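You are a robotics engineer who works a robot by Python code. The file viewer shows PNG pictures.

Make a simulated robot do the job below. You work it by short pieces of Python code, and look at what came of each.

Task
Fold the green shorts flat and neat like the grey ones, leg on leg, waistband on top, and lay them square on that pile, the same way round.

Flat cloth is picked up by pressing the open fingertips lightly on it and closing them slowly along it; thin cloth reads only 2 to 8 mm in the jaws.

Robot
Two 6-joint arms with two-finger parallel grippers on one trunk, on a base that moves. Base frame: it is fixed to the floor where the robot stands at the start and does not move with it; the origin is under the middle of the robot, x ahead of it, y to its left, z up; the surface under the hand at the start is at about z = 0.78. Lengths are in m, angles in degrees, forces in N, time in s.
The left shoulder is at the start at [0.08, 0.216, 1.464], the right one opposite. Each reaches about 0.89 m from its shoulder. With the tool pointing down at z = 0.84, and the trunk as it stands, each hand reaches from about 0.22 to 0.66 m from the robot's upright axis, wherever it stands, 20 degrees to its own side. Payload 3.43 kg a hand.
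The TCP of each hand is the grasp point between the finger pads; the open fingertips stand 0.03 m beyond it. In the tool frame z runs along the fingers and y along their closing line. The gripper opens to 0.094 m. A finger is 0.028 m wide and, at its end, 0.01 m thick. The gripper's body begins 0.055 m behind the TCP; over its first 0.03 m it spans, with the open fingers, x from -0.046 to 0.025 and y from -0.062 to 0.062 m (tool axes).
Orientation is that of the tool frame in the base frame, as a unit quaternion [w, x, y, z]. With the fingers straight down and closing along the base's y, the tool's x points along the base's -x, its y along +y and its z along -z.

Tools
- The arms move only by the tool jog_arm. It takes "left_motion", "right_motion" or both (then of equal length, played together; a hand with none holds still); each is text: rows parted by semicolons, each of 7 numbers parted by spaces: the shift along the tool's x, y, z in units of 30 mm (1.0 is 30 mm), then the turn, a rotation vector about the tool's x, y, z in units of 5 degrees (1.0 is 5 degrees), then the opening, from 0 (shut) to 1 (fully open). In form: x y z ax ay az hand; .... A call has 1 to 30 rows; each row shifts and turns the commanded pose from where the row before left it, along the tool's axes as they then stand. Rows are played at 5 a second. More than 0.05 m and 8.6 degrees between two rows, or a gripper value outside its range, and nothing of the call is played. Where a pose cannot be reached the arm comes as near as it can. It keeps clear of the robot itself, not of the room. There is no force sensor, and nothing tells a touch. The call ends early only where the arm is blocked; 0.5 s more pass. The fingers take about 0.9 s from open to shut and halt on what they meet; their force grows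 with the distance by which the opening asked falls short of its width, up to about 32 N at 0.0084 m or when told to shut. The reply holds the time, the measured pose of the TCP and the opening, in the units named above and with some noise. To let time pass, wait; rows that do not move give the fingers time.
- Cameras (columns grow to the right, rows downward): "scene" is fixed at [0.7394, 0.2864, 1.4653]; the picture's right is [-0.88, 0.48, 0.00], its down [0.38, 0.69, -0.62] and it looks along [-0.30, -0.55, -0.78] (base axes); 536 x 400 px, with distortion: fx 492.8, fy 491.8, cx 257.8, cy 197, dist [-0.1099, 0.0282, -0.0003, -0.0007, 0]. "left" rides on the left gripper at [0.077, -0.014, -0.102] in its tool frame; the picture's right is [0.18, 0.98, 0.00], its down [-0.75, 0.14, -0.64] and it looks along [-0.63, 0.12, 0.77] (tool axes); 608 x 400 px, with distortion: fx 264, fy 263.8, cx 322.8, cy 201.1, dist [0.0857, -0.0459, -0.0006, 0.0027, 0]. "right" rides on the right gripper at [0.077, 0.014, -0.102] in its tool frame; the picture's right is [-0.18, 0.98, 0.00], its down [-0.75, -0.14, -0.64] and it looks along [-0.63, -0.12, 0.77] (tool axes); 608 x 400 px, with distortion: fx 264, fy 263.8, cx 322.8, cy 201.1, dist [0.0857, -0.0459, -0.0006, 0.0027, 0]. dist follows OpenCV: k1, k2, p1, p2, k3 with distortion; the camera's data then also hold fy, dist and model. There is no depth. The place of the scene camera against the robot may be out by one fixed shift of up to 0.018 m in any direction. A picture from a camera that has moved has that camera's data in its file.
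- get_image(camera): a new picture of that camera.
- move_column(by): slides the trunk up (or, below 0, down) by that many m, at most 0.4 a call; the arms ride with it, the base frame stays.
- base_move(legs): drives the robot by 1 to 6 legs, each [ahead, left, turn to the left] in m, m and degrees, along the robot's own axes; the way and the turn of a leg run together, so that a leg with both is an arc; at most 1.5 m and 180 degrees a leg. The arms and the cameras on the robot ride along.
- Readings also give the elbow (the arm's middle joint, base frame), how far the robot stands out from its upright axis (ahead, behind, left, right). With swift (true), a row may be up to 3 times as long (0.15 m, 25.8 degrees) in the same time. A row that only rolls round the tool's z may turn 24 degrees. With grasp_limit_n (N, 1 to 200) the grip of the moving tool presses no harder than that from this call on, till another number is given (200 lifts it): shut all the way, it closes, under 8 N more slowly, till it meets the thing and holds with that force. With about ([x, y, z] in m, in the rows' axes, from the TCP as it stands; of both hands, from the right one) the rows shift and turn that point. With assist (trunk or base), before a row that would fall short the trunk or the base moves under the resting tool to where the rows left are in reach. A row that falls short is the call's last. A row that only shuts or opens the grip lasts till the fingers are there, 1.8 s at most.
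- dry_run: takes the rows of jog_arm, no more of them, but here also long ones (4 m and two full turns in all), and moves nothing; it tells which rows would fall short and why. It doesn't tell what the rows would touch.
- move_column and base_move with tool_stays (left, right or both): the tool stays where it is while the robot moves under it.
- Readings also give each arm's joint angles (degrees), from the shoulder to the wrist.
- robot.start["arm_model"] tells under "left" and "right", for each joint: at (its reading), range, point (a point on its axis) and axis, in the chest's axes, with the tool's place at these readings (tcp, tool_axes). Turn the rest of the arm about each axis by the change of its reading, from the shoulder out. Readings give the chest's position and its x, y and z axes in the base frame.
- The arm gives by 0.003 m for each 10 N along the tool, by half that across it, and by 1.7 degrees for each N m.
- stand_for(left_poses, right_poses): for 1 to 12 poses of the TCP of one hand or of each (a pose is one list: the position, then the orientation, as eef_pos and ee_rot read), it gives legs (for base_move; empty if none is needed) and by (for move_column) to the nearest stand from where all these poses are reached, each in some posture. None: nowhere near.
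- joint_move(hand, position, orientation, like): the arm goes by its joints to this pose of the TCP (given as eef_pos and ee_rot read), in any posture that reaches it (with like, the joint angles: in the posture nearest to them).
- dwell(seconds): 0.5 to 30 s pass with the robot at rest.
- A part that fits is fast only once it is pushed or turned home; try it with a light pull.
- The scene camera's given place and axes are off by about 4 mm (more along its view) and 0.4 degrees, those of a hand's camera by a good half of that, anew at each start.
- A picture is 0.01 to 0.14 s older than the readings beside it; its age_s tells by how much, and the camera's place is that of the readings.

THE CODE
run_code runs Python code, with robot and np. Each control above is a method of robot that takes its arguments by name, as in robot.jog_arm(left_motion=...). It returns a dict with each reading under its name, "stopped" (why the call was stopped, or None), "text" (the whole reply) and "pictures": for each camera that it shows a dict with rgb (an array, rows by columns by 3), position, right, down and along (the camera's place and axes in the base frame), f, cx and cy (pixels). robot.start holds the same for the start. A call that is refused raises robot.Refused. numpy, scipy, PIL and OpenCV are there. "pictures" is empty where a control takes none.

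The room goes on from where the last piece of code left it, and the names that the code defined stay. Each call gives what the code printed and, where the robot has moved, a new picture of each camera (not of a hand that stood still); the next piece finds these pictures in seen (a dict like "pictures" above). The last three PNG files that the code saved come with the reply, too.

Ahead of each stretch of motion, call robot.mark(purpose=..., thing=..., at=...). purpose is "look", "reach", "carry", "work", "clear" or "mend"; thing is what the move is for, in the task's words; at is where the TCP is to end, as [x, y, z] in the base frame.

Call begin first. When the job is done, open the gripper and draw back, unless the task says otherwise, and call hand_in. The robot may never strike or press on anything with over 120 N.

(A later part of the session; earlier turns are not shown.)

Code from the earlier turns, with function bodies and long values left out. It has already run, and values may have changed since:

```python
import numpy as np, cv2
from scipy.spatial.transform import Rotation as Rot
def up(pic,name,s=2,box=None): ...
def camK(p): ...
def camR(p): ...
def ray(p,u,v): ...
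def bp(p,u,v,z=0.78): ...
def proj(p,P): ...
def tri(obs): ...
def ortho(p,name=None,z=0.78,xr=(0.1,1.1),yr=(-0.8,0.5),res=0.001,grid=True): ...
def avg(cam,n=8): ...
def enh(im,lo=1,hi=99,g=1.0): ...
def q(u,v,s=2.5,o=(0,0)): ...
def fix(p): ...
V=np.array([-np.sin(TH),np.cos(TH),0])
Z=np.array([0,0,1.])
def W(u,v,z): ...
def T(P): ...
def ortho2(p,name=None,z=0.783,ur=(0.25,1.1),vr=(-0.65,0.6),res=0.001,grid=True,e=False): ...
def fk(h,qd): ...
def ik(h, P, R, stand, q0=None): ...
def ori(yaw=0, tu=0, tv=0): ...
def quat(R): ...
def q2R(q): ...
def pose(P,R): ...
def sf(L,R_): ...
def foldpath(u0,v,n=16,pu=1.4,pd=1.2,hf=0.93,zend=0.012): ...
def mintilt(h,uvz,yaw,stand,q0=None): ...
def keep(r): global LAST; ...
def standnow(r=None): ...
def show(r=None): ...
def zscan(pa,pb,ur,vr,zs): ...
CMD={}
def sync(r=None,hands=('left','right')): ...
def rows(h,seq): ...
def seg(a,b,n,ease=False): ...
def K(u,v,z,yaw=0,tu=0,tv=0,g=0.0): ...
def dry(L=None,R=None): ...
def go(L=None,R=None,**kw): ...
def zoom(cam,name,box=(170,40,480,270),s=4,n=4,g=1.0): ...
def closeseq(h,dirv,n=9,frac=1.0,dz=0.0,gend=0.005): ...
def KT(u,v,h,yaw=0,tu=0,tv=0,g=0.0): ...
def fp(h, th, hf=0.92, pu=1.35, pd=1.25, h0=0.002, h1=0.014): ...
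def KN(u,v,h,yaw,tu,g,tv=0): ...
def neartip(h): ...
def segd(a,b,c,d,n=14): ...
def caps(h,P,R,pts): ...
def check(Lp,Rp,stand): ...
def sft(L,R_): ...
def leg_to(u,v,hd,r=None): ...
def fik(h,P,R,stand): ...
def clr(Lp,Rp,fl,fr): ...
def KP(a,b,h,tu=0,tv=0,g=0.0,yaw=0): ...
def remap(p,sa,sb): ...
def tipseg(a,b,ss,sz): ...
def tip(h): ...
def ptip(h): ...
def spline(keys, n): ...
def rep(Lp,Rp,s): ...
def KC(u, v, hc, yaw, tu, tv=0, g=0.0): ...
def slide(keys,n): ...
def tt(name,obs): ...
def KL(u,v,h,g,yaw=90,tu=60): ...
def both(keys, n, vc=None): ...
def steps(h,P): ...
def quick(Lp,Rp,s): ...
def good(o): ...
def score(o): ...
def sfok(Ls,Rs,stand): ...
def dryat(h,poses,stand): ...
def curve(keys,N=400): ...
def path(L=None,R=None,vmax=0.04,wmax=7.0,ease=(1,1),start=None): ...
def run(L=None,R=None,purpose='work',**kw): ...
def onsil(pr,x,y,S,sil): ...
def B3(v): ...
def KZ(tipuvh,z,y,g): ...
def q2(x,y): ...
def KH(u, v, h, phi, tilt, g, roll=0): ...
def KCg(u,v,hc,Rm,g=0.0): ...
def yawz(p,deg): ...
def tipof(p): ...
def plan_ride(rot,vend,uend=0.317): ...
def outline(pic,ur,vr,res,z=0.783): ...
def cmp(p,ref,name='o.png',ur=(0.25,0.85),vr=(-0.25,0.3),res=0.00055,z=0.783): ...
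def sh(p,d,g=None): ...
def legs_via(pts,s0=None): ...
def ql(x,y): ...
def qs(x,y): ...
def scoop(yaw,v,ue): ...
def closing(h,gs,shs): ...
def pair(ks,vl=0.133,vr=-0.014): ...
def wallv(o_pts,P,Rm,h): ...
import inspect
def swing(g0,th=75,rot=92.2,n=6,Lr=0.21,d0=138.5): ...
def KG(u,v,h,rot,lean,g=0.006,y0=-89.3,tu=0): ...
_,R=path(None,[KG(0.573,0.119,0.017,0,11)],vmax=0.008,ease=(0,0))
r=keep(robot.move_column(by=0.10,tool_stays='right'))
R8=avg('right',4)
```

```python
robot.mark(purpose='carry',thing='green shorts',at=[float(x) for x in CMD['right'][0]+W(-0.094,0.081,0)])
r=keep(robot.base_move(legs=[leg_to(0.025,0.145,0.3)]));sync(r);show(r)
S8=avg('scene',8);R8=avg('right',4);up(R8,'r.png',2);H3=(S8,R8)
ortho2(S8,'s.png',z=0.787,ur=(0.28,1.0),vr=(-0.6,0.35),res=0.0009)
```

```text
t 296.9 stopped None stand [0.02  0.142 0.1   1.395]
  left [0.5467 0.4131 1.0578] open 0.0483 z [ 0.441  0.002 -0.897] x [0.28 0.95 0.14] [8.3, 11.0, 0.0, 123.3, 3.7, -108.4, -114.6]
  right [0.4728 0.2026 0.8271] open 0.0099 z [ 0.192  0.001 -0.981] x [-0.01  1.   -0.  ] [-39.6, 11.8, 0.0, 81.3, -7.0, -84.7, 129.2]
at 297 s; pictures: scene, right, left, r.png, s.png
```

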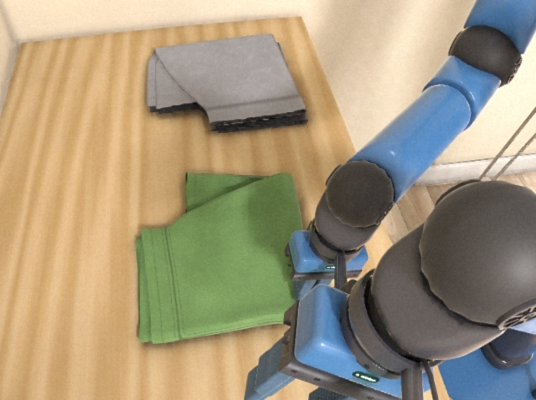

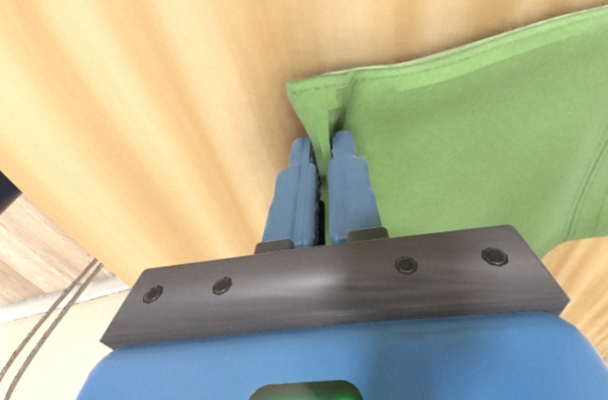

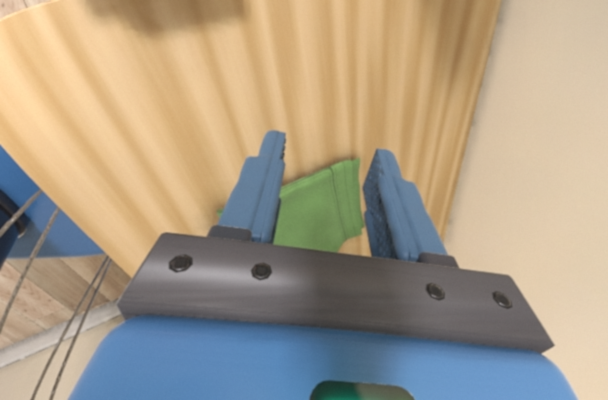

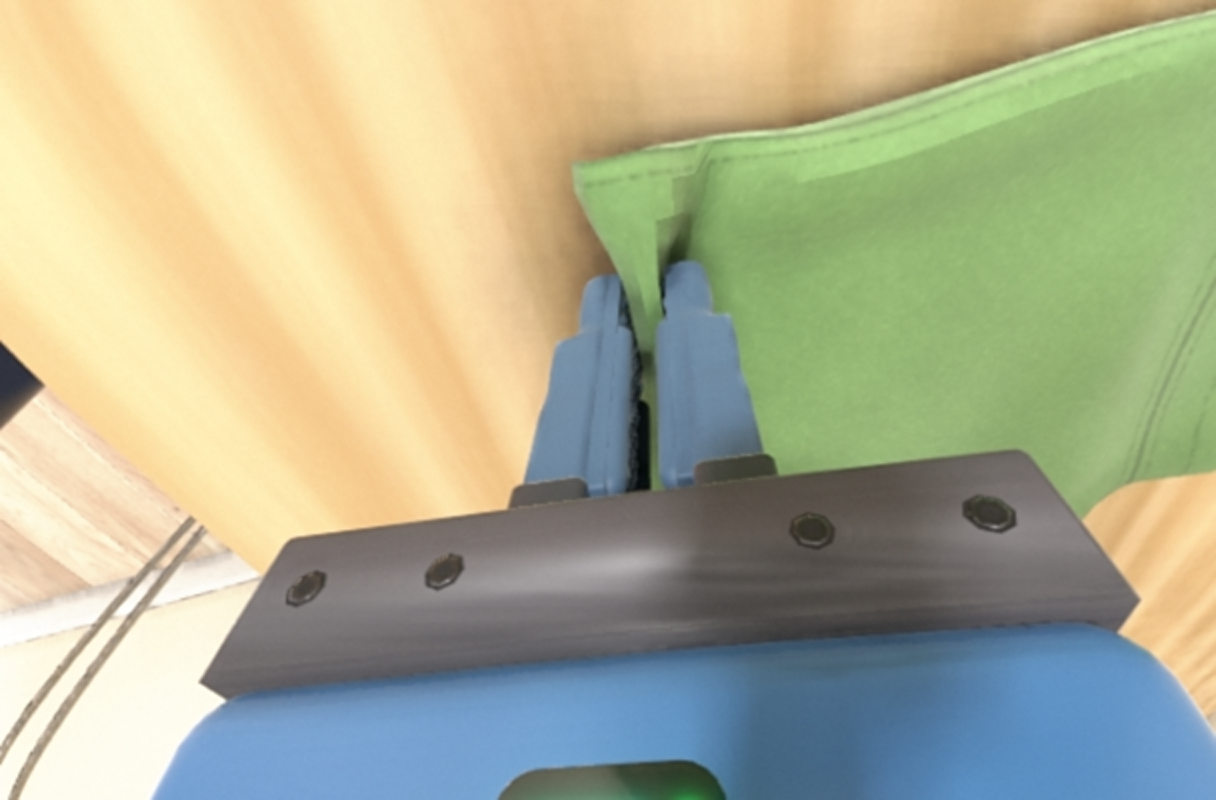

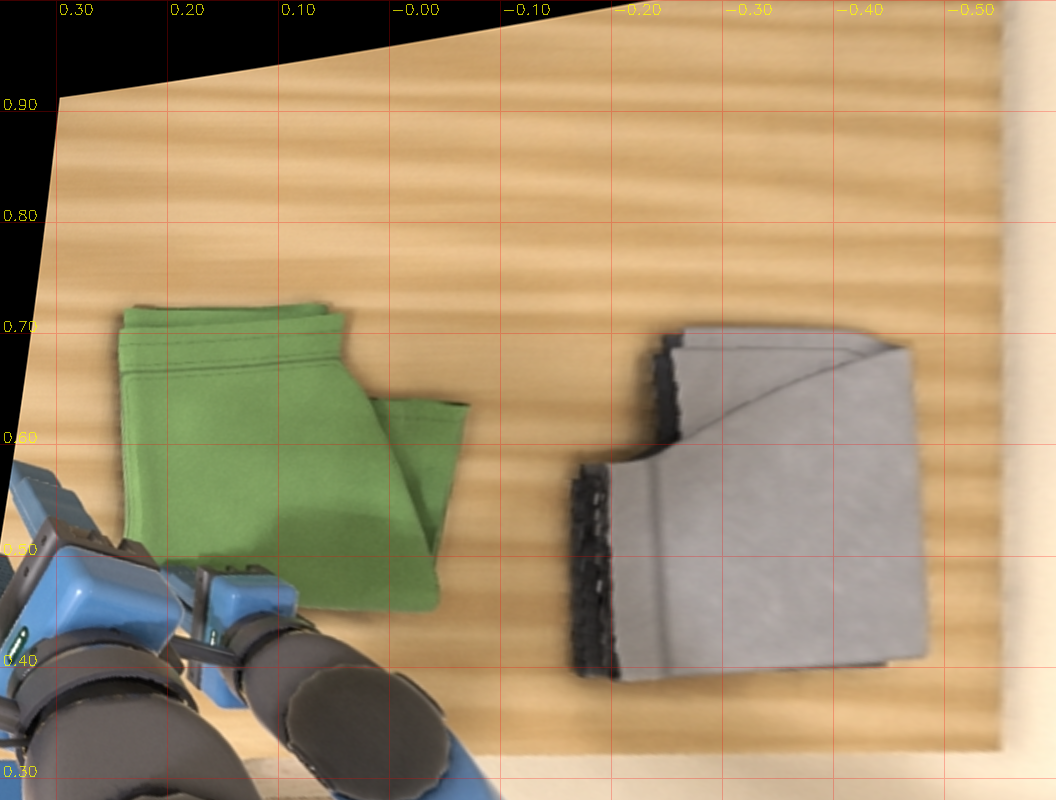

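```python
t0=T(tipof(CMD['right'])) if np.shape(tipof(CMD['right']))==(3,) else None
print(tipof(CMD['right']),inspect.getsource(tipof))
g0=T(CMD['right'][0]+0.03*CMD['right'][1][:,2]);print(g0)
SW=[KG(p[0],p[1],0.017,a,11-2*a/93) for p,a in swing(g0[:2],80,93.2,n=8)]
_,R=path(None,SW[1:5],vmax=0.016,wmax=5);print(len(R))
r=run(None,R,'carry')
S8=avg('scene',8);R8=avg('right',4);up(R8,'r.png',2);H4=(S8,R8)
ortho2(S8,'s.png',z=0.787,ur=(0.28,1.0),vr=(-0.6,0.35),res=0.0009)
```

```text
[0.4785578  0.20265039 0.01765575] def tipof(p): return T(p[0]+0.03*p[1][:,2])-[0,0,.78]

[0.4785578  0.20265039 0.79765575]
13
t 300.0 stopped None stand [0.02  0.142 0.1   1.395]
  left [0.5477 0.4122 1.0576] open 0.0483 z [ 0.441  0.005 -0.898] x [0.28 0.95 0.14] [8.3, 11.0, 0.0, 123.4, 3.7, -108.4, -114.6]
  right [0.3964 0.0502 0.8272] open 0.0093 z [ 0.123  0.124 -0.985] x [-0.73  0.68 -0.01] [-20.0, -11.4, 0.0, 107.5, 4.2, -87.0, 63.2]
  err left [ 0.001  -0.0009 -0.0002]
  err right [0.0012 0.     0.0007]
at 300 s; pictures: scene, right, r.png, s.png
```

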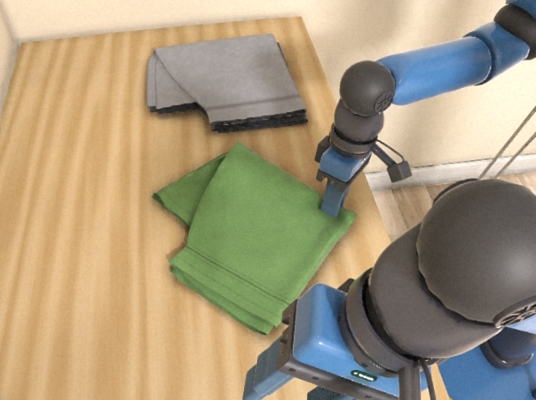

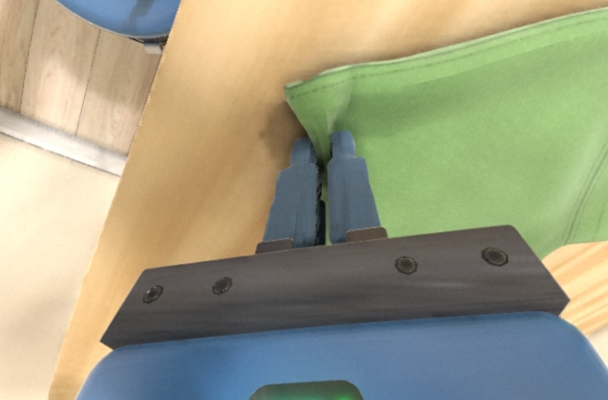

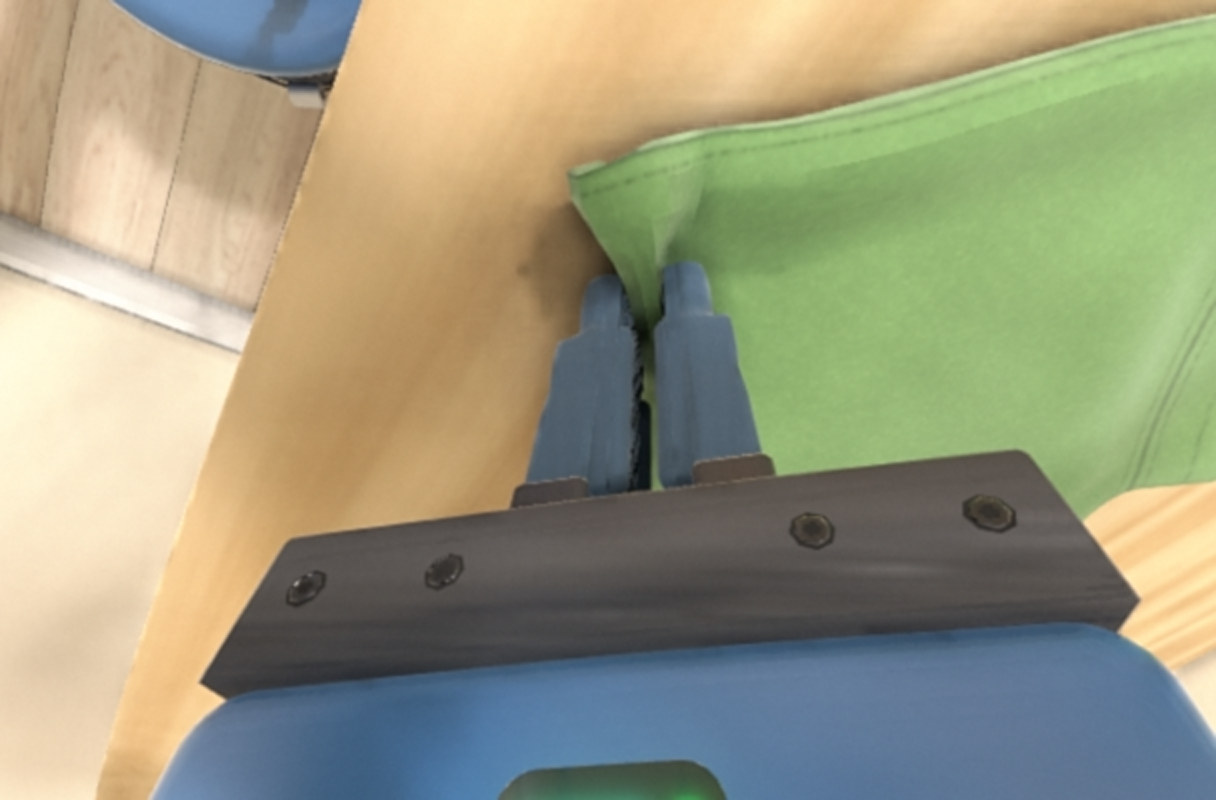

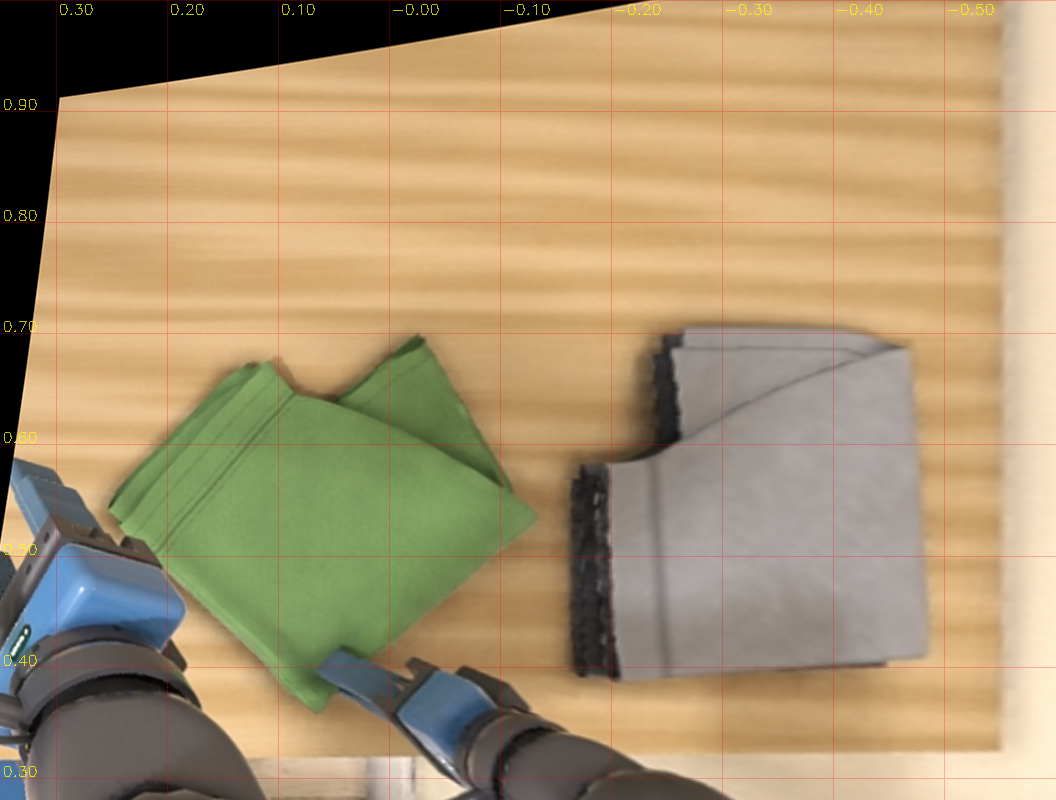

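```python
SW2=[KG(p[0],p[1]+0.006*max(0,(a-46.6)/48),0.017,a,11-2*a/93) for p,a in swing(g0[:2],80,95,n=8)]
_,R=path(None,SW2[5:],vmax=0.016,wmax=5);print(len(R),tipof(R[-1]))
r=run(None,R,'carry')
S8=avg('scene',8);R8=avg('right',4);up(R8,'r.png',2);H5=(S8,R8)
ortho2(S8,'s.png',z=0.787,ur=(0.3,0.8),vr=(-0.55,0.25),res=0.0006)
```

```text
13 [ 0.45662404 -0.10496709  0.017     ]
t 303.0 stopped None stand [0.02  0.142 0.1   1.395]
  left [0.5477 0.4122 1.0576] open 0.0483 z [ 0.441  0.005 -0.898] x [0.28 0.95 0.14] [8.3, 11.0, 0.0, 123.4, 3.7, -108.4, -114.6]
  right [ 0.4578 -0.1108  0.8268] open 0.0087 z [-0.011  0.157 -0.988] x [-1.  -0.1 -0. ] [11.4, 0.9, 0.0, 95.0, 8.9, -98.3, -15.6]
  err left [ 0.001  -0.0009 -0.0002]
  err right [ 0.0008 -0.0012  0.0002]
at 303 s; pictures: scene, right, r.png, s.png
```

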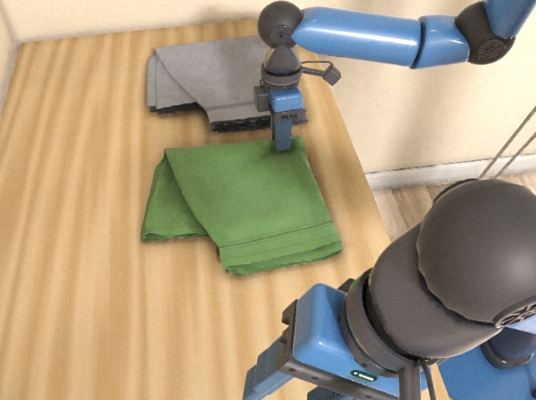

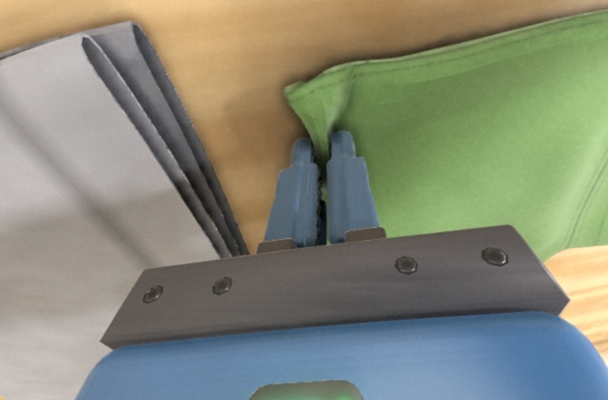

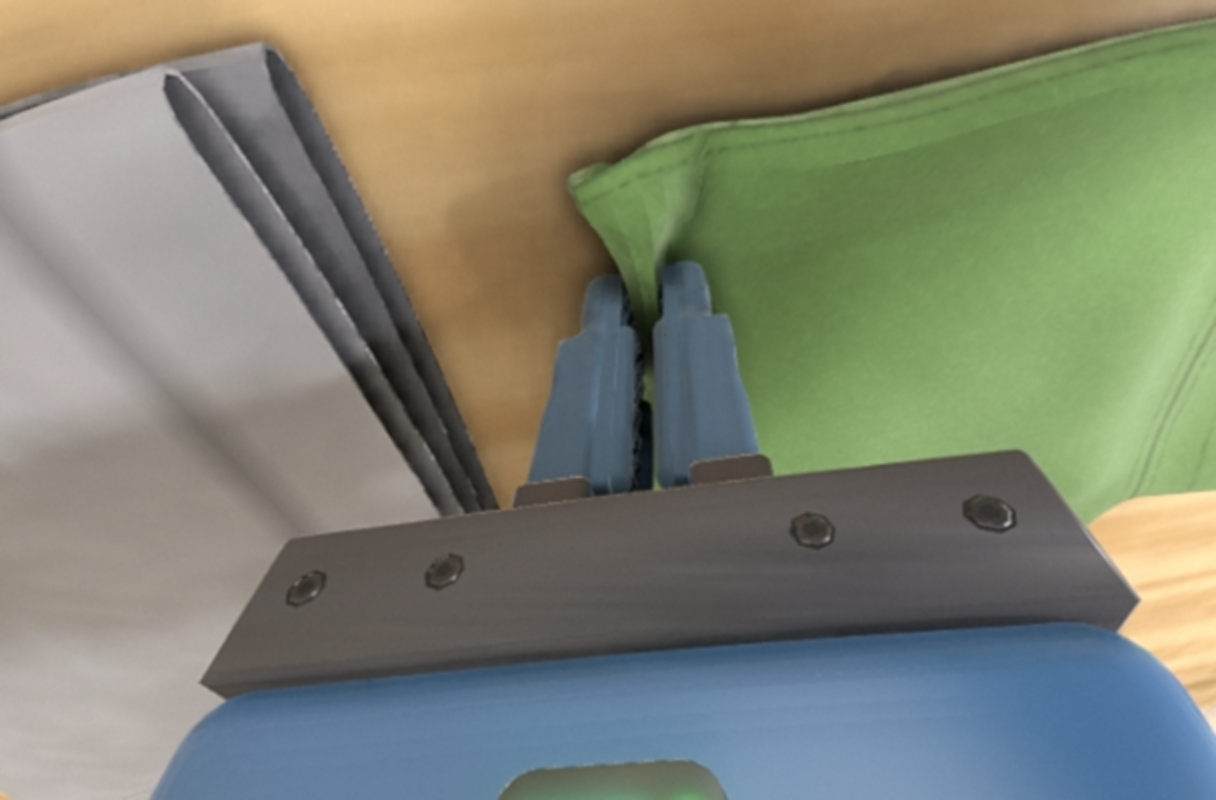

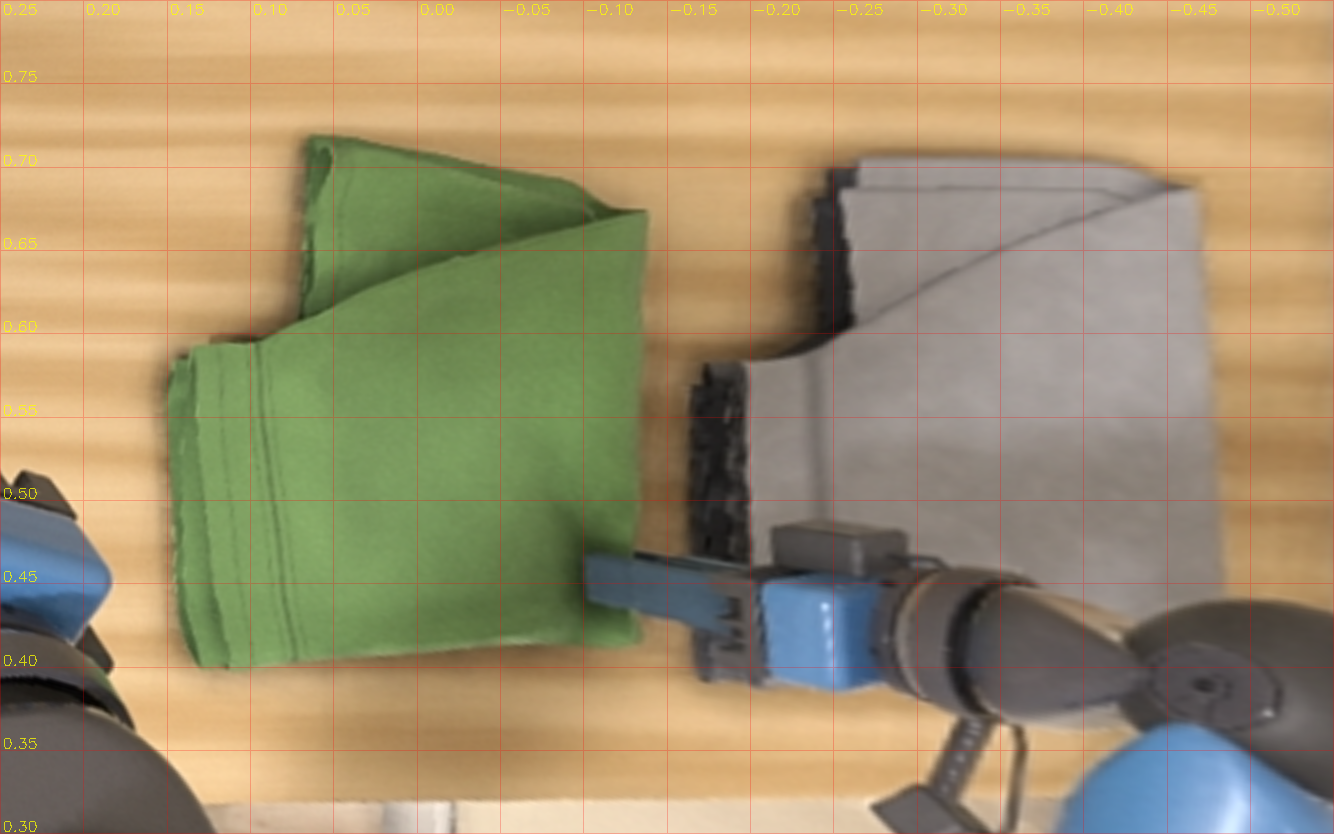

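```python
s0=standnow()
legs,trace=legs_via([(0.135,0.13,-38)])
print(legs)
for st in trace:
    st=(st[0],st[1],st[2],s0[3]);Lp=remap(CMD['left'],s0,st)
    print(np.round(st,3),tipof(Lp).round(3),end=' ');rep(Lp,CMD['right'],st)
    print('   ',dryat('right',[CMD['right']],st))
```

```text
[[0.11448566358970536, 0.02611727512005289, -38.1]]
[ 0.044  0.146 -7.52   1.395] [0.614 0.343 0.251] True 0.321 [   9.   11.    0.  123.    4. -108. -115.] [  2.   2.   0.  93.   9. -98. -14.] elb [0.26 0.35 1.05] [ 0.14 -0.09  1.03]
    every row is in reach
[  0.067   0.147 -15.14    1.395] [0.659 0.266 0.251] True 0.321 [   9.   11.    0.  123.    4. -108. -115.] [ -6.   3.   0.  92.   9. -98. -14.] elb [0.31 0.32 1.05] [ 0.14 -0.09  1.04]
    every row is in reach
[  0.09    0.144 -22.76    1.395] [0.693 0.184 0.251] True 0.305 [   9.   11.    0.  123.    4. -108. -115.] [-14.   4.   0.  91.   9. -97. -13.] elb [0.35 0.29 1.05] [ 0.14 -0.09  1.04]
    every row is in reach
[  0.113   0.139 -30.38    1.395] [0.716 0.098 0.251] True 0.257 [   9.   11.    0.  123.    4. -108. -115.] [-22.   5.   0.  90.   9. -97. -13.] elb [0.39 0.24 1.05] [ 0.14 -0.1   1.04]
    every row is in reach
[  0.135   0.13  -38.      1.395] [0.727 0.01  0.251] True 0.204 [   9.   11.    0.  123.    4. -108. -115.] [-30.   7.   0.  88.   9. -97. -12.] elb [0.42 0.2  1.05] [ 0.14 -0.1   1.04]
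    every row is in reach
at 303 s; pictures: scene
```

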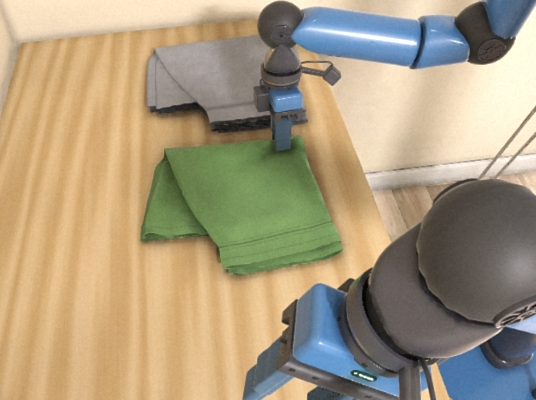

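```python
st=(0.138,0.15,-38,1.395)
rep(KT(0.63,-0.11,0.005,-178,0,7,0.048),CMD['right'],st)
rep(KT(0.63,-0.11,0.06,-178,0,7,0.048),sh(CMD['right'],[0,0,0.045]),st)
legs,trace=legs_via([st[:3]])
robot.mark(purpose='reach',thing='green shorts',at=[float(x) for x in KT(0.63,-0.11,0.005,-178,0,7,0.048)[0]])
Rhold=CMD['right']
r=keep(robot.base_move(legs=legs,tool_stays='right'));sync(r);show(r);print(tipof(Rhold),tipof(CMD['right']))
S8=avg('scene',8);R8=avg('right',4);L8=avg('left',6);H6=(S8,L8,R8)
ortho2(S8,'s.png',z=0.787,ur=(0.3,0.8),vr=(-0.55,0.25),res=0.0006)
```

```text
True 0.044 [ -16.   26.    0.   58.   -4.  -90. -124.] [-28.   7.   0.  88.   9. -97. -15.] elb [0.45 0.11 1.09] [ 0.15 -0.08  1.04]
True 0.043 [ -16.   25.    0.   70.   -4. -101. -124.] [ -28.    7.    0.   96.    9. -105.  -14.] elb [0.44 0.12 1.08] [ 0.15 -0.08  1.04]
t 309.0 stopped None stand [  0.14    0.152 -37.7     1.395]
  left [0.7199 0.0419 1.0579] open 0.0483 z [ 0.351 -0.267 -0.898] x [0.8  0.58 0.14] [8.3, 11.0, 0.0, 123.4, 3.7, -108.4, -114.6]
  right [ 0.4582 -0.1084  0.827 ] open 0.0084 z [-0.015  0.156 -0.988] x [-0.99 -0.1  -0.  ] [-27.2, 6.3, 0.0, 88.7, 8.8, -97.4, -15.4]
[ 0.45662404 -0.10496709  0.017     ] [ 0.45775121 -0.10373695  0.01737134]
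at 309 s; pictures: scene, left, s.png
```

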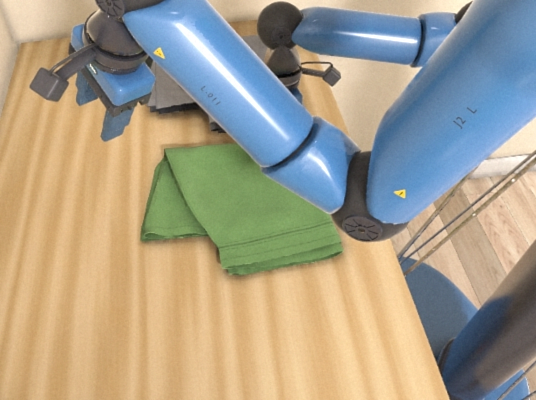

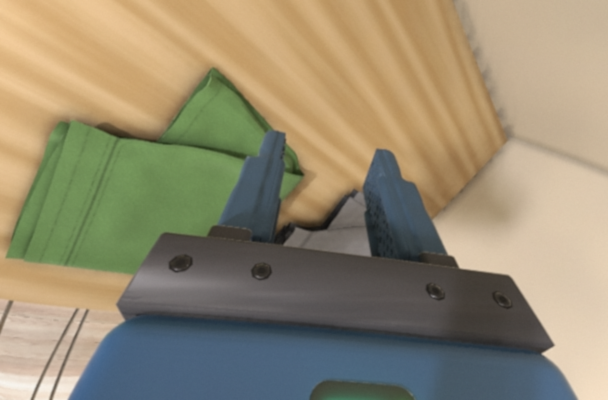

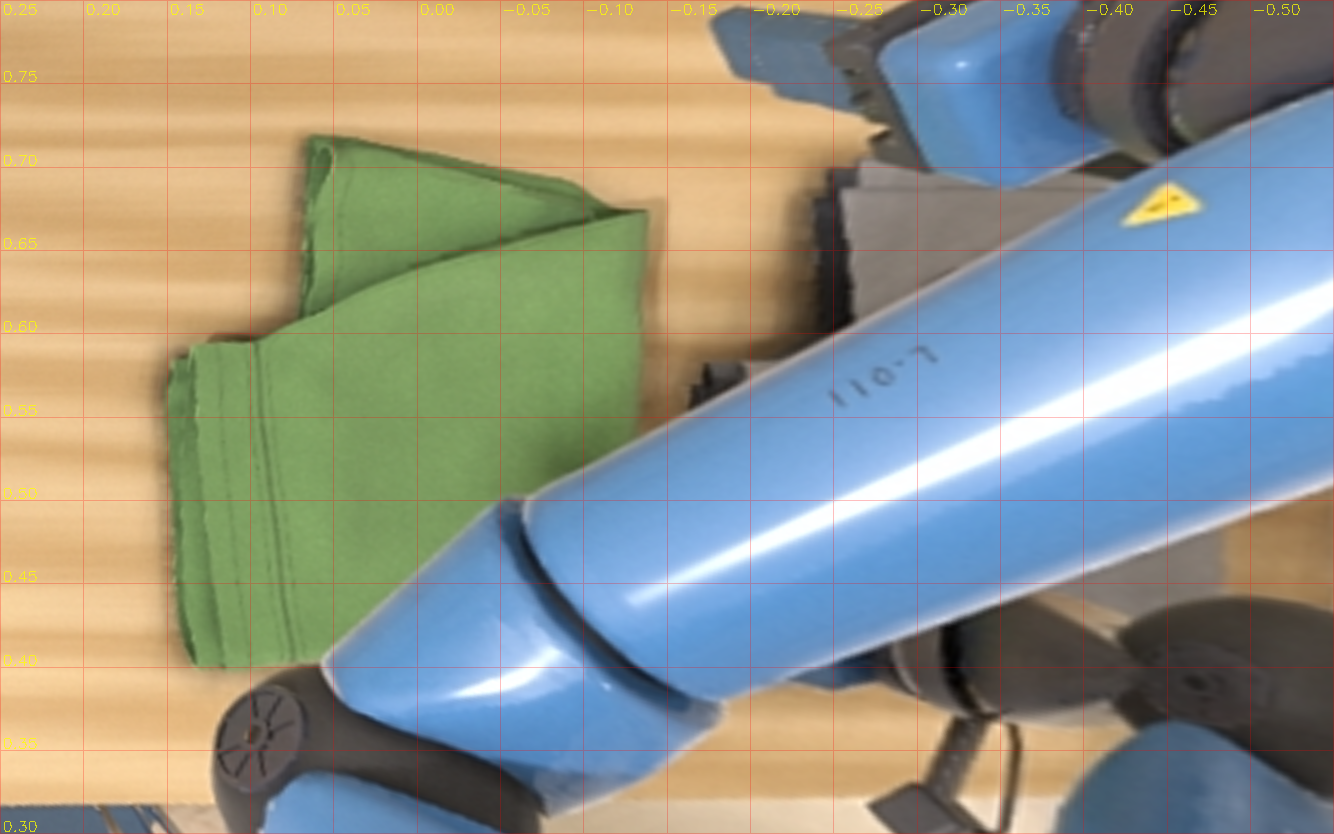

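```python
try: tt('foldfar',[(S8,163.5,148.5),(L8,303.5,177)])
except Exception as e: print(e)
Lk=[KT(0.675,-0.06,0.14,-163,10,-3,0.048),KT(0.636,-0.112,0.055,-178,0,7,0.048)]
L,_=path(Lk,None,vmax=0.035)
R=[(CMD['right'][0],CMD['right'][1],0.0028)]*len(L)
for i in range(0,len(L),3): rep(L[i],R[i],standnow())
r=run(L,R,'reach')
S8=avg('scene',8);R8=avg('right',4);L8=avg('left',6);H7=(S8,L8,R8)
up(L8,'l.png',2)
ortho2(L8,'o.png',z=0.79,ur=(0.5,0.78),vr=(-0.28,0.1),res=0.00035)
```

```text
foldfar [ 0.6731 -0.1129  0.047 ] [0.0025 0.0025]
True 0.219 [   6.   11.    0.  122.    3. -108. -115.] [-27.   6.   0.  88.   9. -97. -16.] elb [0.43 0.22 1.05] [ 0.15 -0.08  1.04]
True 0.148 [  -4.   13.    0.  109.   -3. -106. -116.] [-27.   6.   0.  88.   9. -97. -16.] elb [0.42 0.2  1.05] [ 0.15 -0.08  1.04]
True 0.087 [ -12.   19.    0.   88.   -5. -103. -119.] [-27.   6.   0.  88.   9. -97. -16.] elb [0.43 0.16 1.06] [ 0.15 -0.08  1.04]
True 0.05 [ -16.   26.    0.   67.   -4.  -99. -124.] [-27.   6.   0.  88.   9. -97. -16.] elb [0.45 0.12 1.09] [ 0.15 -0.08  1.04]
t 311.4 stopped None stand [  0.14    0.152 -37.7     1.395]
  left [ 0.6358 -0.116   0.8644] open 0.0483 z [-0.002  0.126 -0.992] x [1.   0.04 0.  ] [-16.3, 26.0, 0.0, 67.4, -4.1, -99.4, -124.3]
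  right [ 0.4582 -0.1087  0.8272] open 0.0078 z [-0.016  0.16  -0.987] x [-0.99 -0.1  -0.  ] [-27.2, 6.2, 0.0, 88.8, 8.9, -97.5, -15.4]
  err left [-0.0002 -0.0004 -0.0004]
  err right [ 0.     -0.0003  0.0002]
at 311 s; pictures: scene, left, l.png, o.png
```

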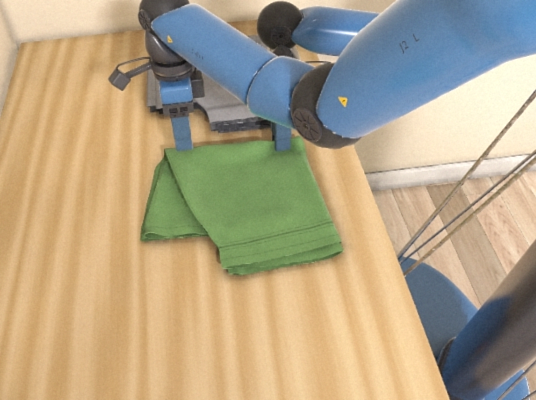

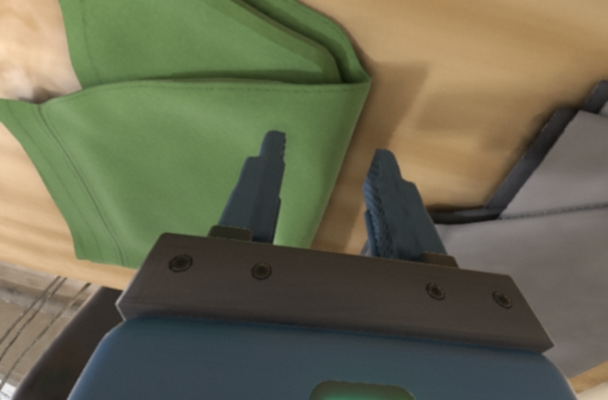

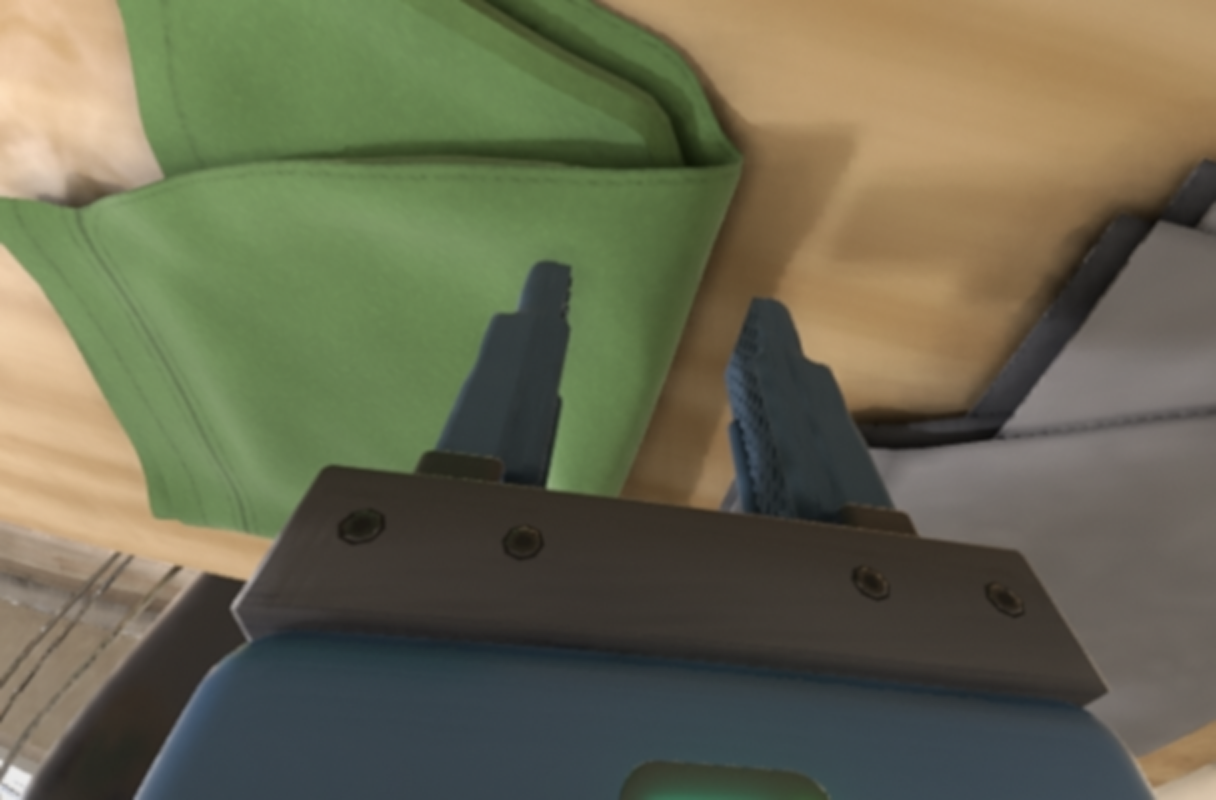

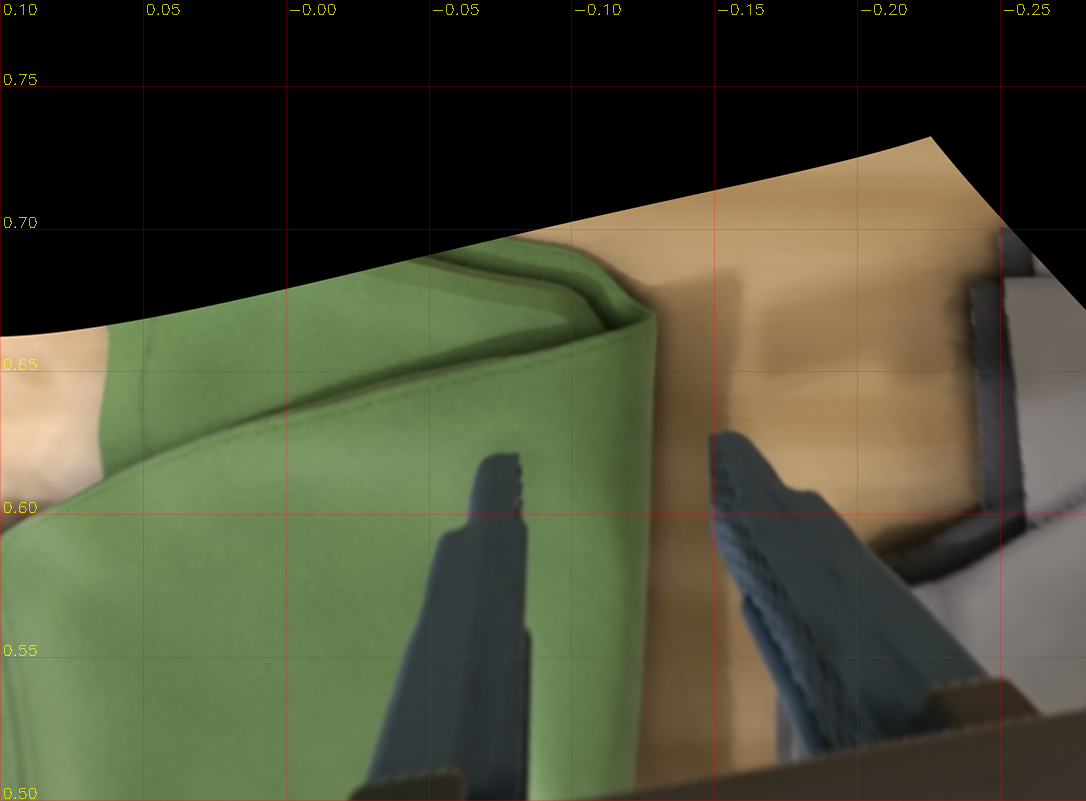

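```python
zoom('left','l.png',(300,10,420,130),8,6)
up(H6[1],'l2.png',8,(250,120,370,240))
up(S8,'s.png',8,(120,110,240,230))
tt('corner',[(L8,370.5,80),(H6[1],303,176)])
tt('corner',[(L8,370.5,80),(S8,163.5,148.5)])
tt('corner top',[(L8,364,84),(S8,165,148.5)])
```

```text
corner [ 0.6712 -0.1281  0.0193] [0.0009 0.0009]
corner [ 0.6745 -0.127   0.0349] [0.0014 0.0014]
corner top [ 0.6719 -0.1244  0.0369] [0.0018 0.0018]
at 311 s; pictures: l.png, l2.png, s.png
```

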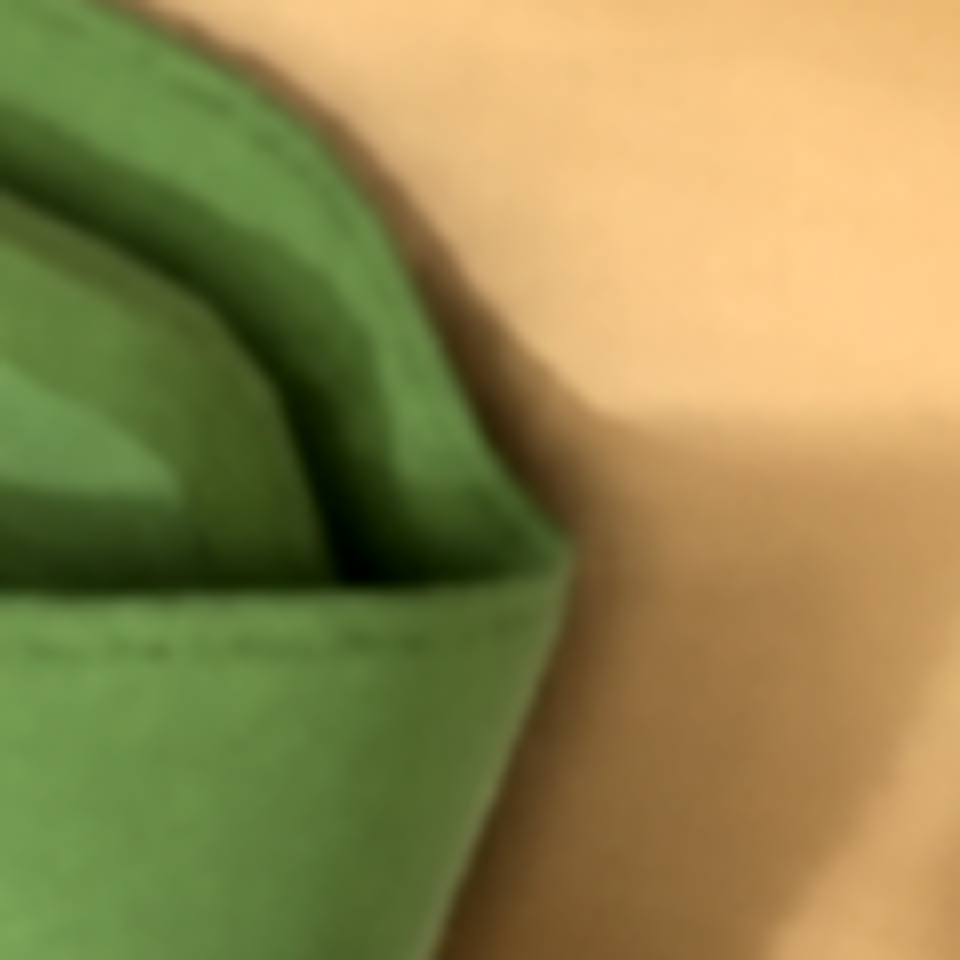

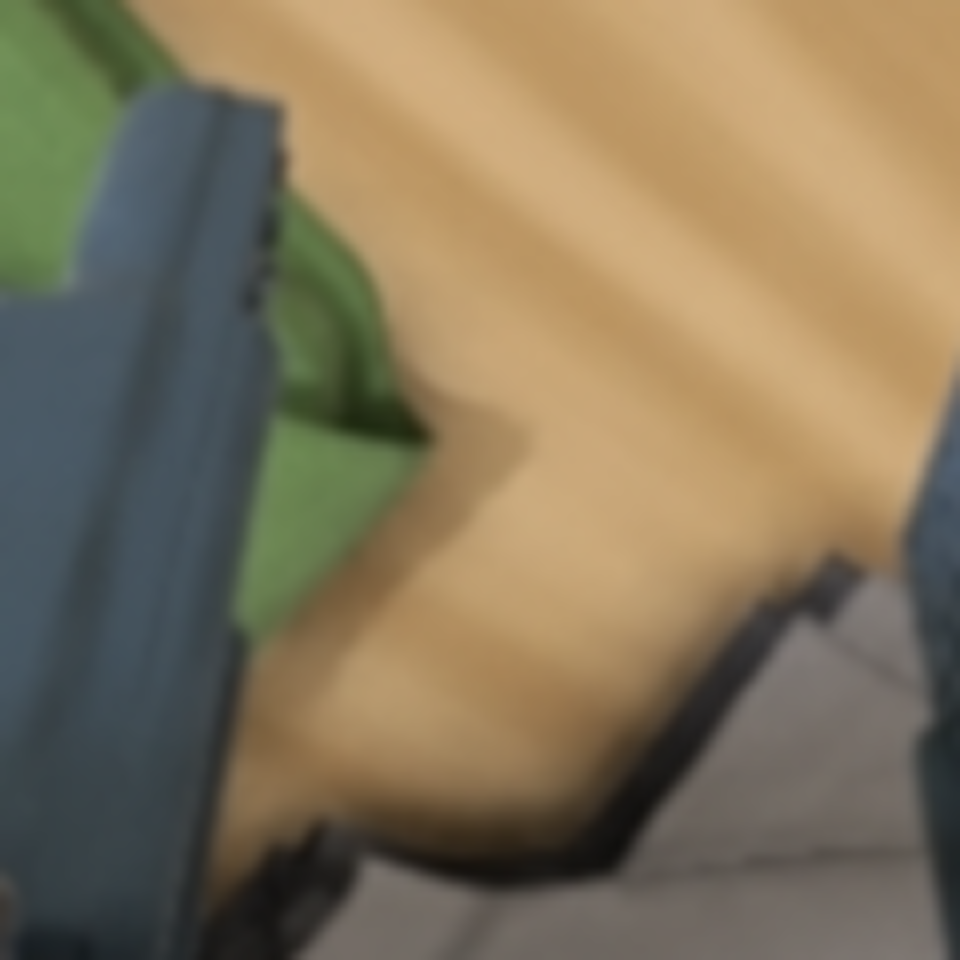

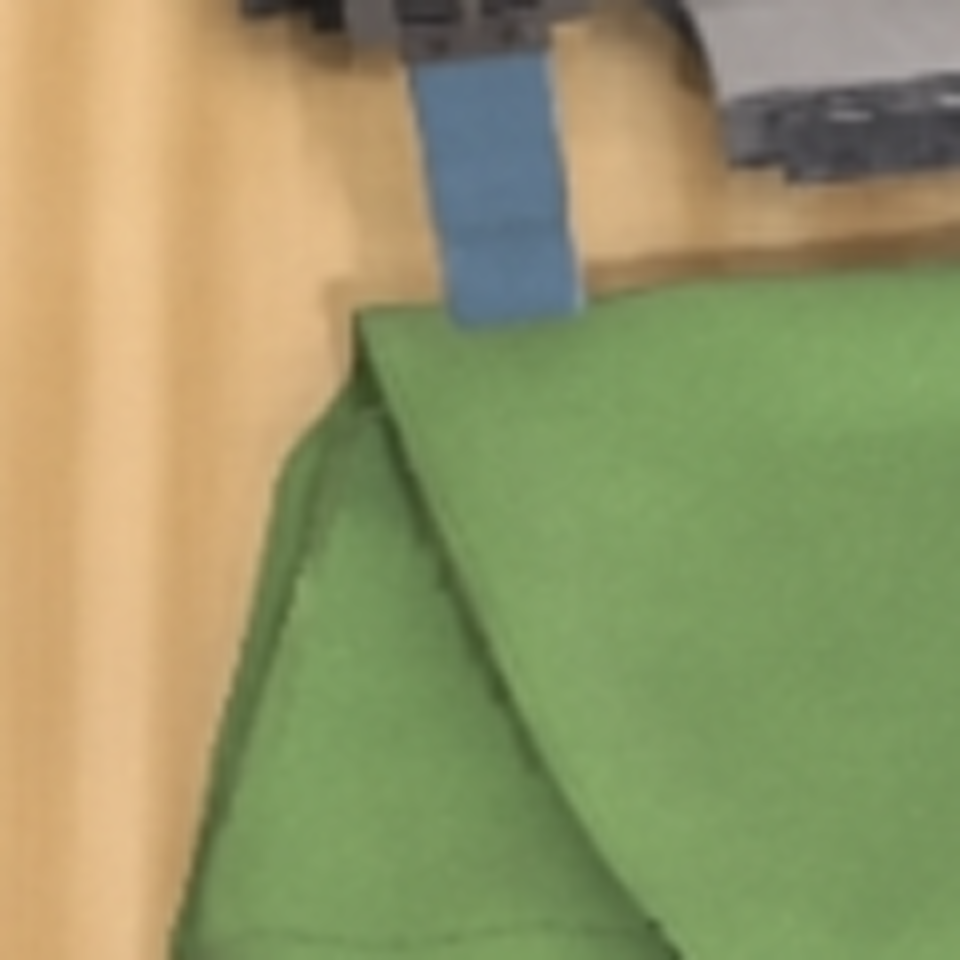

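```python
yw=-180;ug=0.632;vi=-0.092;G=0.054
L,_=path([KT(ug+0.001,vi-G/2+0.001,0.034,yw,0,7,G),KT(ug,vi-G/2,0.0048,yw,0,7,G)],None,vmax=0.016,ease=(1,1))
gs=[0.048,0.042,0.036,0.030,0.024,0.019,0.014,0.010,0.007,0.004,0.004,0.004,0.004]
gl=[G,G]+gs
for i,g in enumerate(gs):
    ge=max(0.5*(gl[i]+gl[i+1]),0.010);f=(G-ge)/(G-0.01)
    L.append(KT(ug,vi-ge/2,0.0048-0.0006*f,yw,0,7+3*f,g))
print(len(L))
r=run(L,None,'reach')
S8=avg('scene',8); L8=avg('left',6); R8=avg('right',4);H8=(S8,L8,R8)
up(L8,'l.png',2);up(S8,'s.png',4,(110,90,370,300))
```

```text
18
t 315.7 stopped None stand [  0.14    0.152 -37.7     1.395]
  left [ 0.6327 -0.1055  0.8176] open 0.0096 z [ 0.007  0.171 -0.985] x [ 1.   -0.    0.01] [-16.7, 26.7, 0.0, 57.6, -5.9, -92.1, -125.7]
  right [ 0.4579 -0.1087  0.8274] open 0.0078 z [-0.014  0.158 -0.987] x [-0.99 -0.1  -0.  ] [-27.2, 6.2, 0.0, 88.8, 8.9, -97.5, -15.4]
  err left [ 0.0007 -0.0032  0.0039]
  err right [-0.0003 -0.0002  0.0004]
at 317 s; pictures: scene, left, l.png, s.png
```

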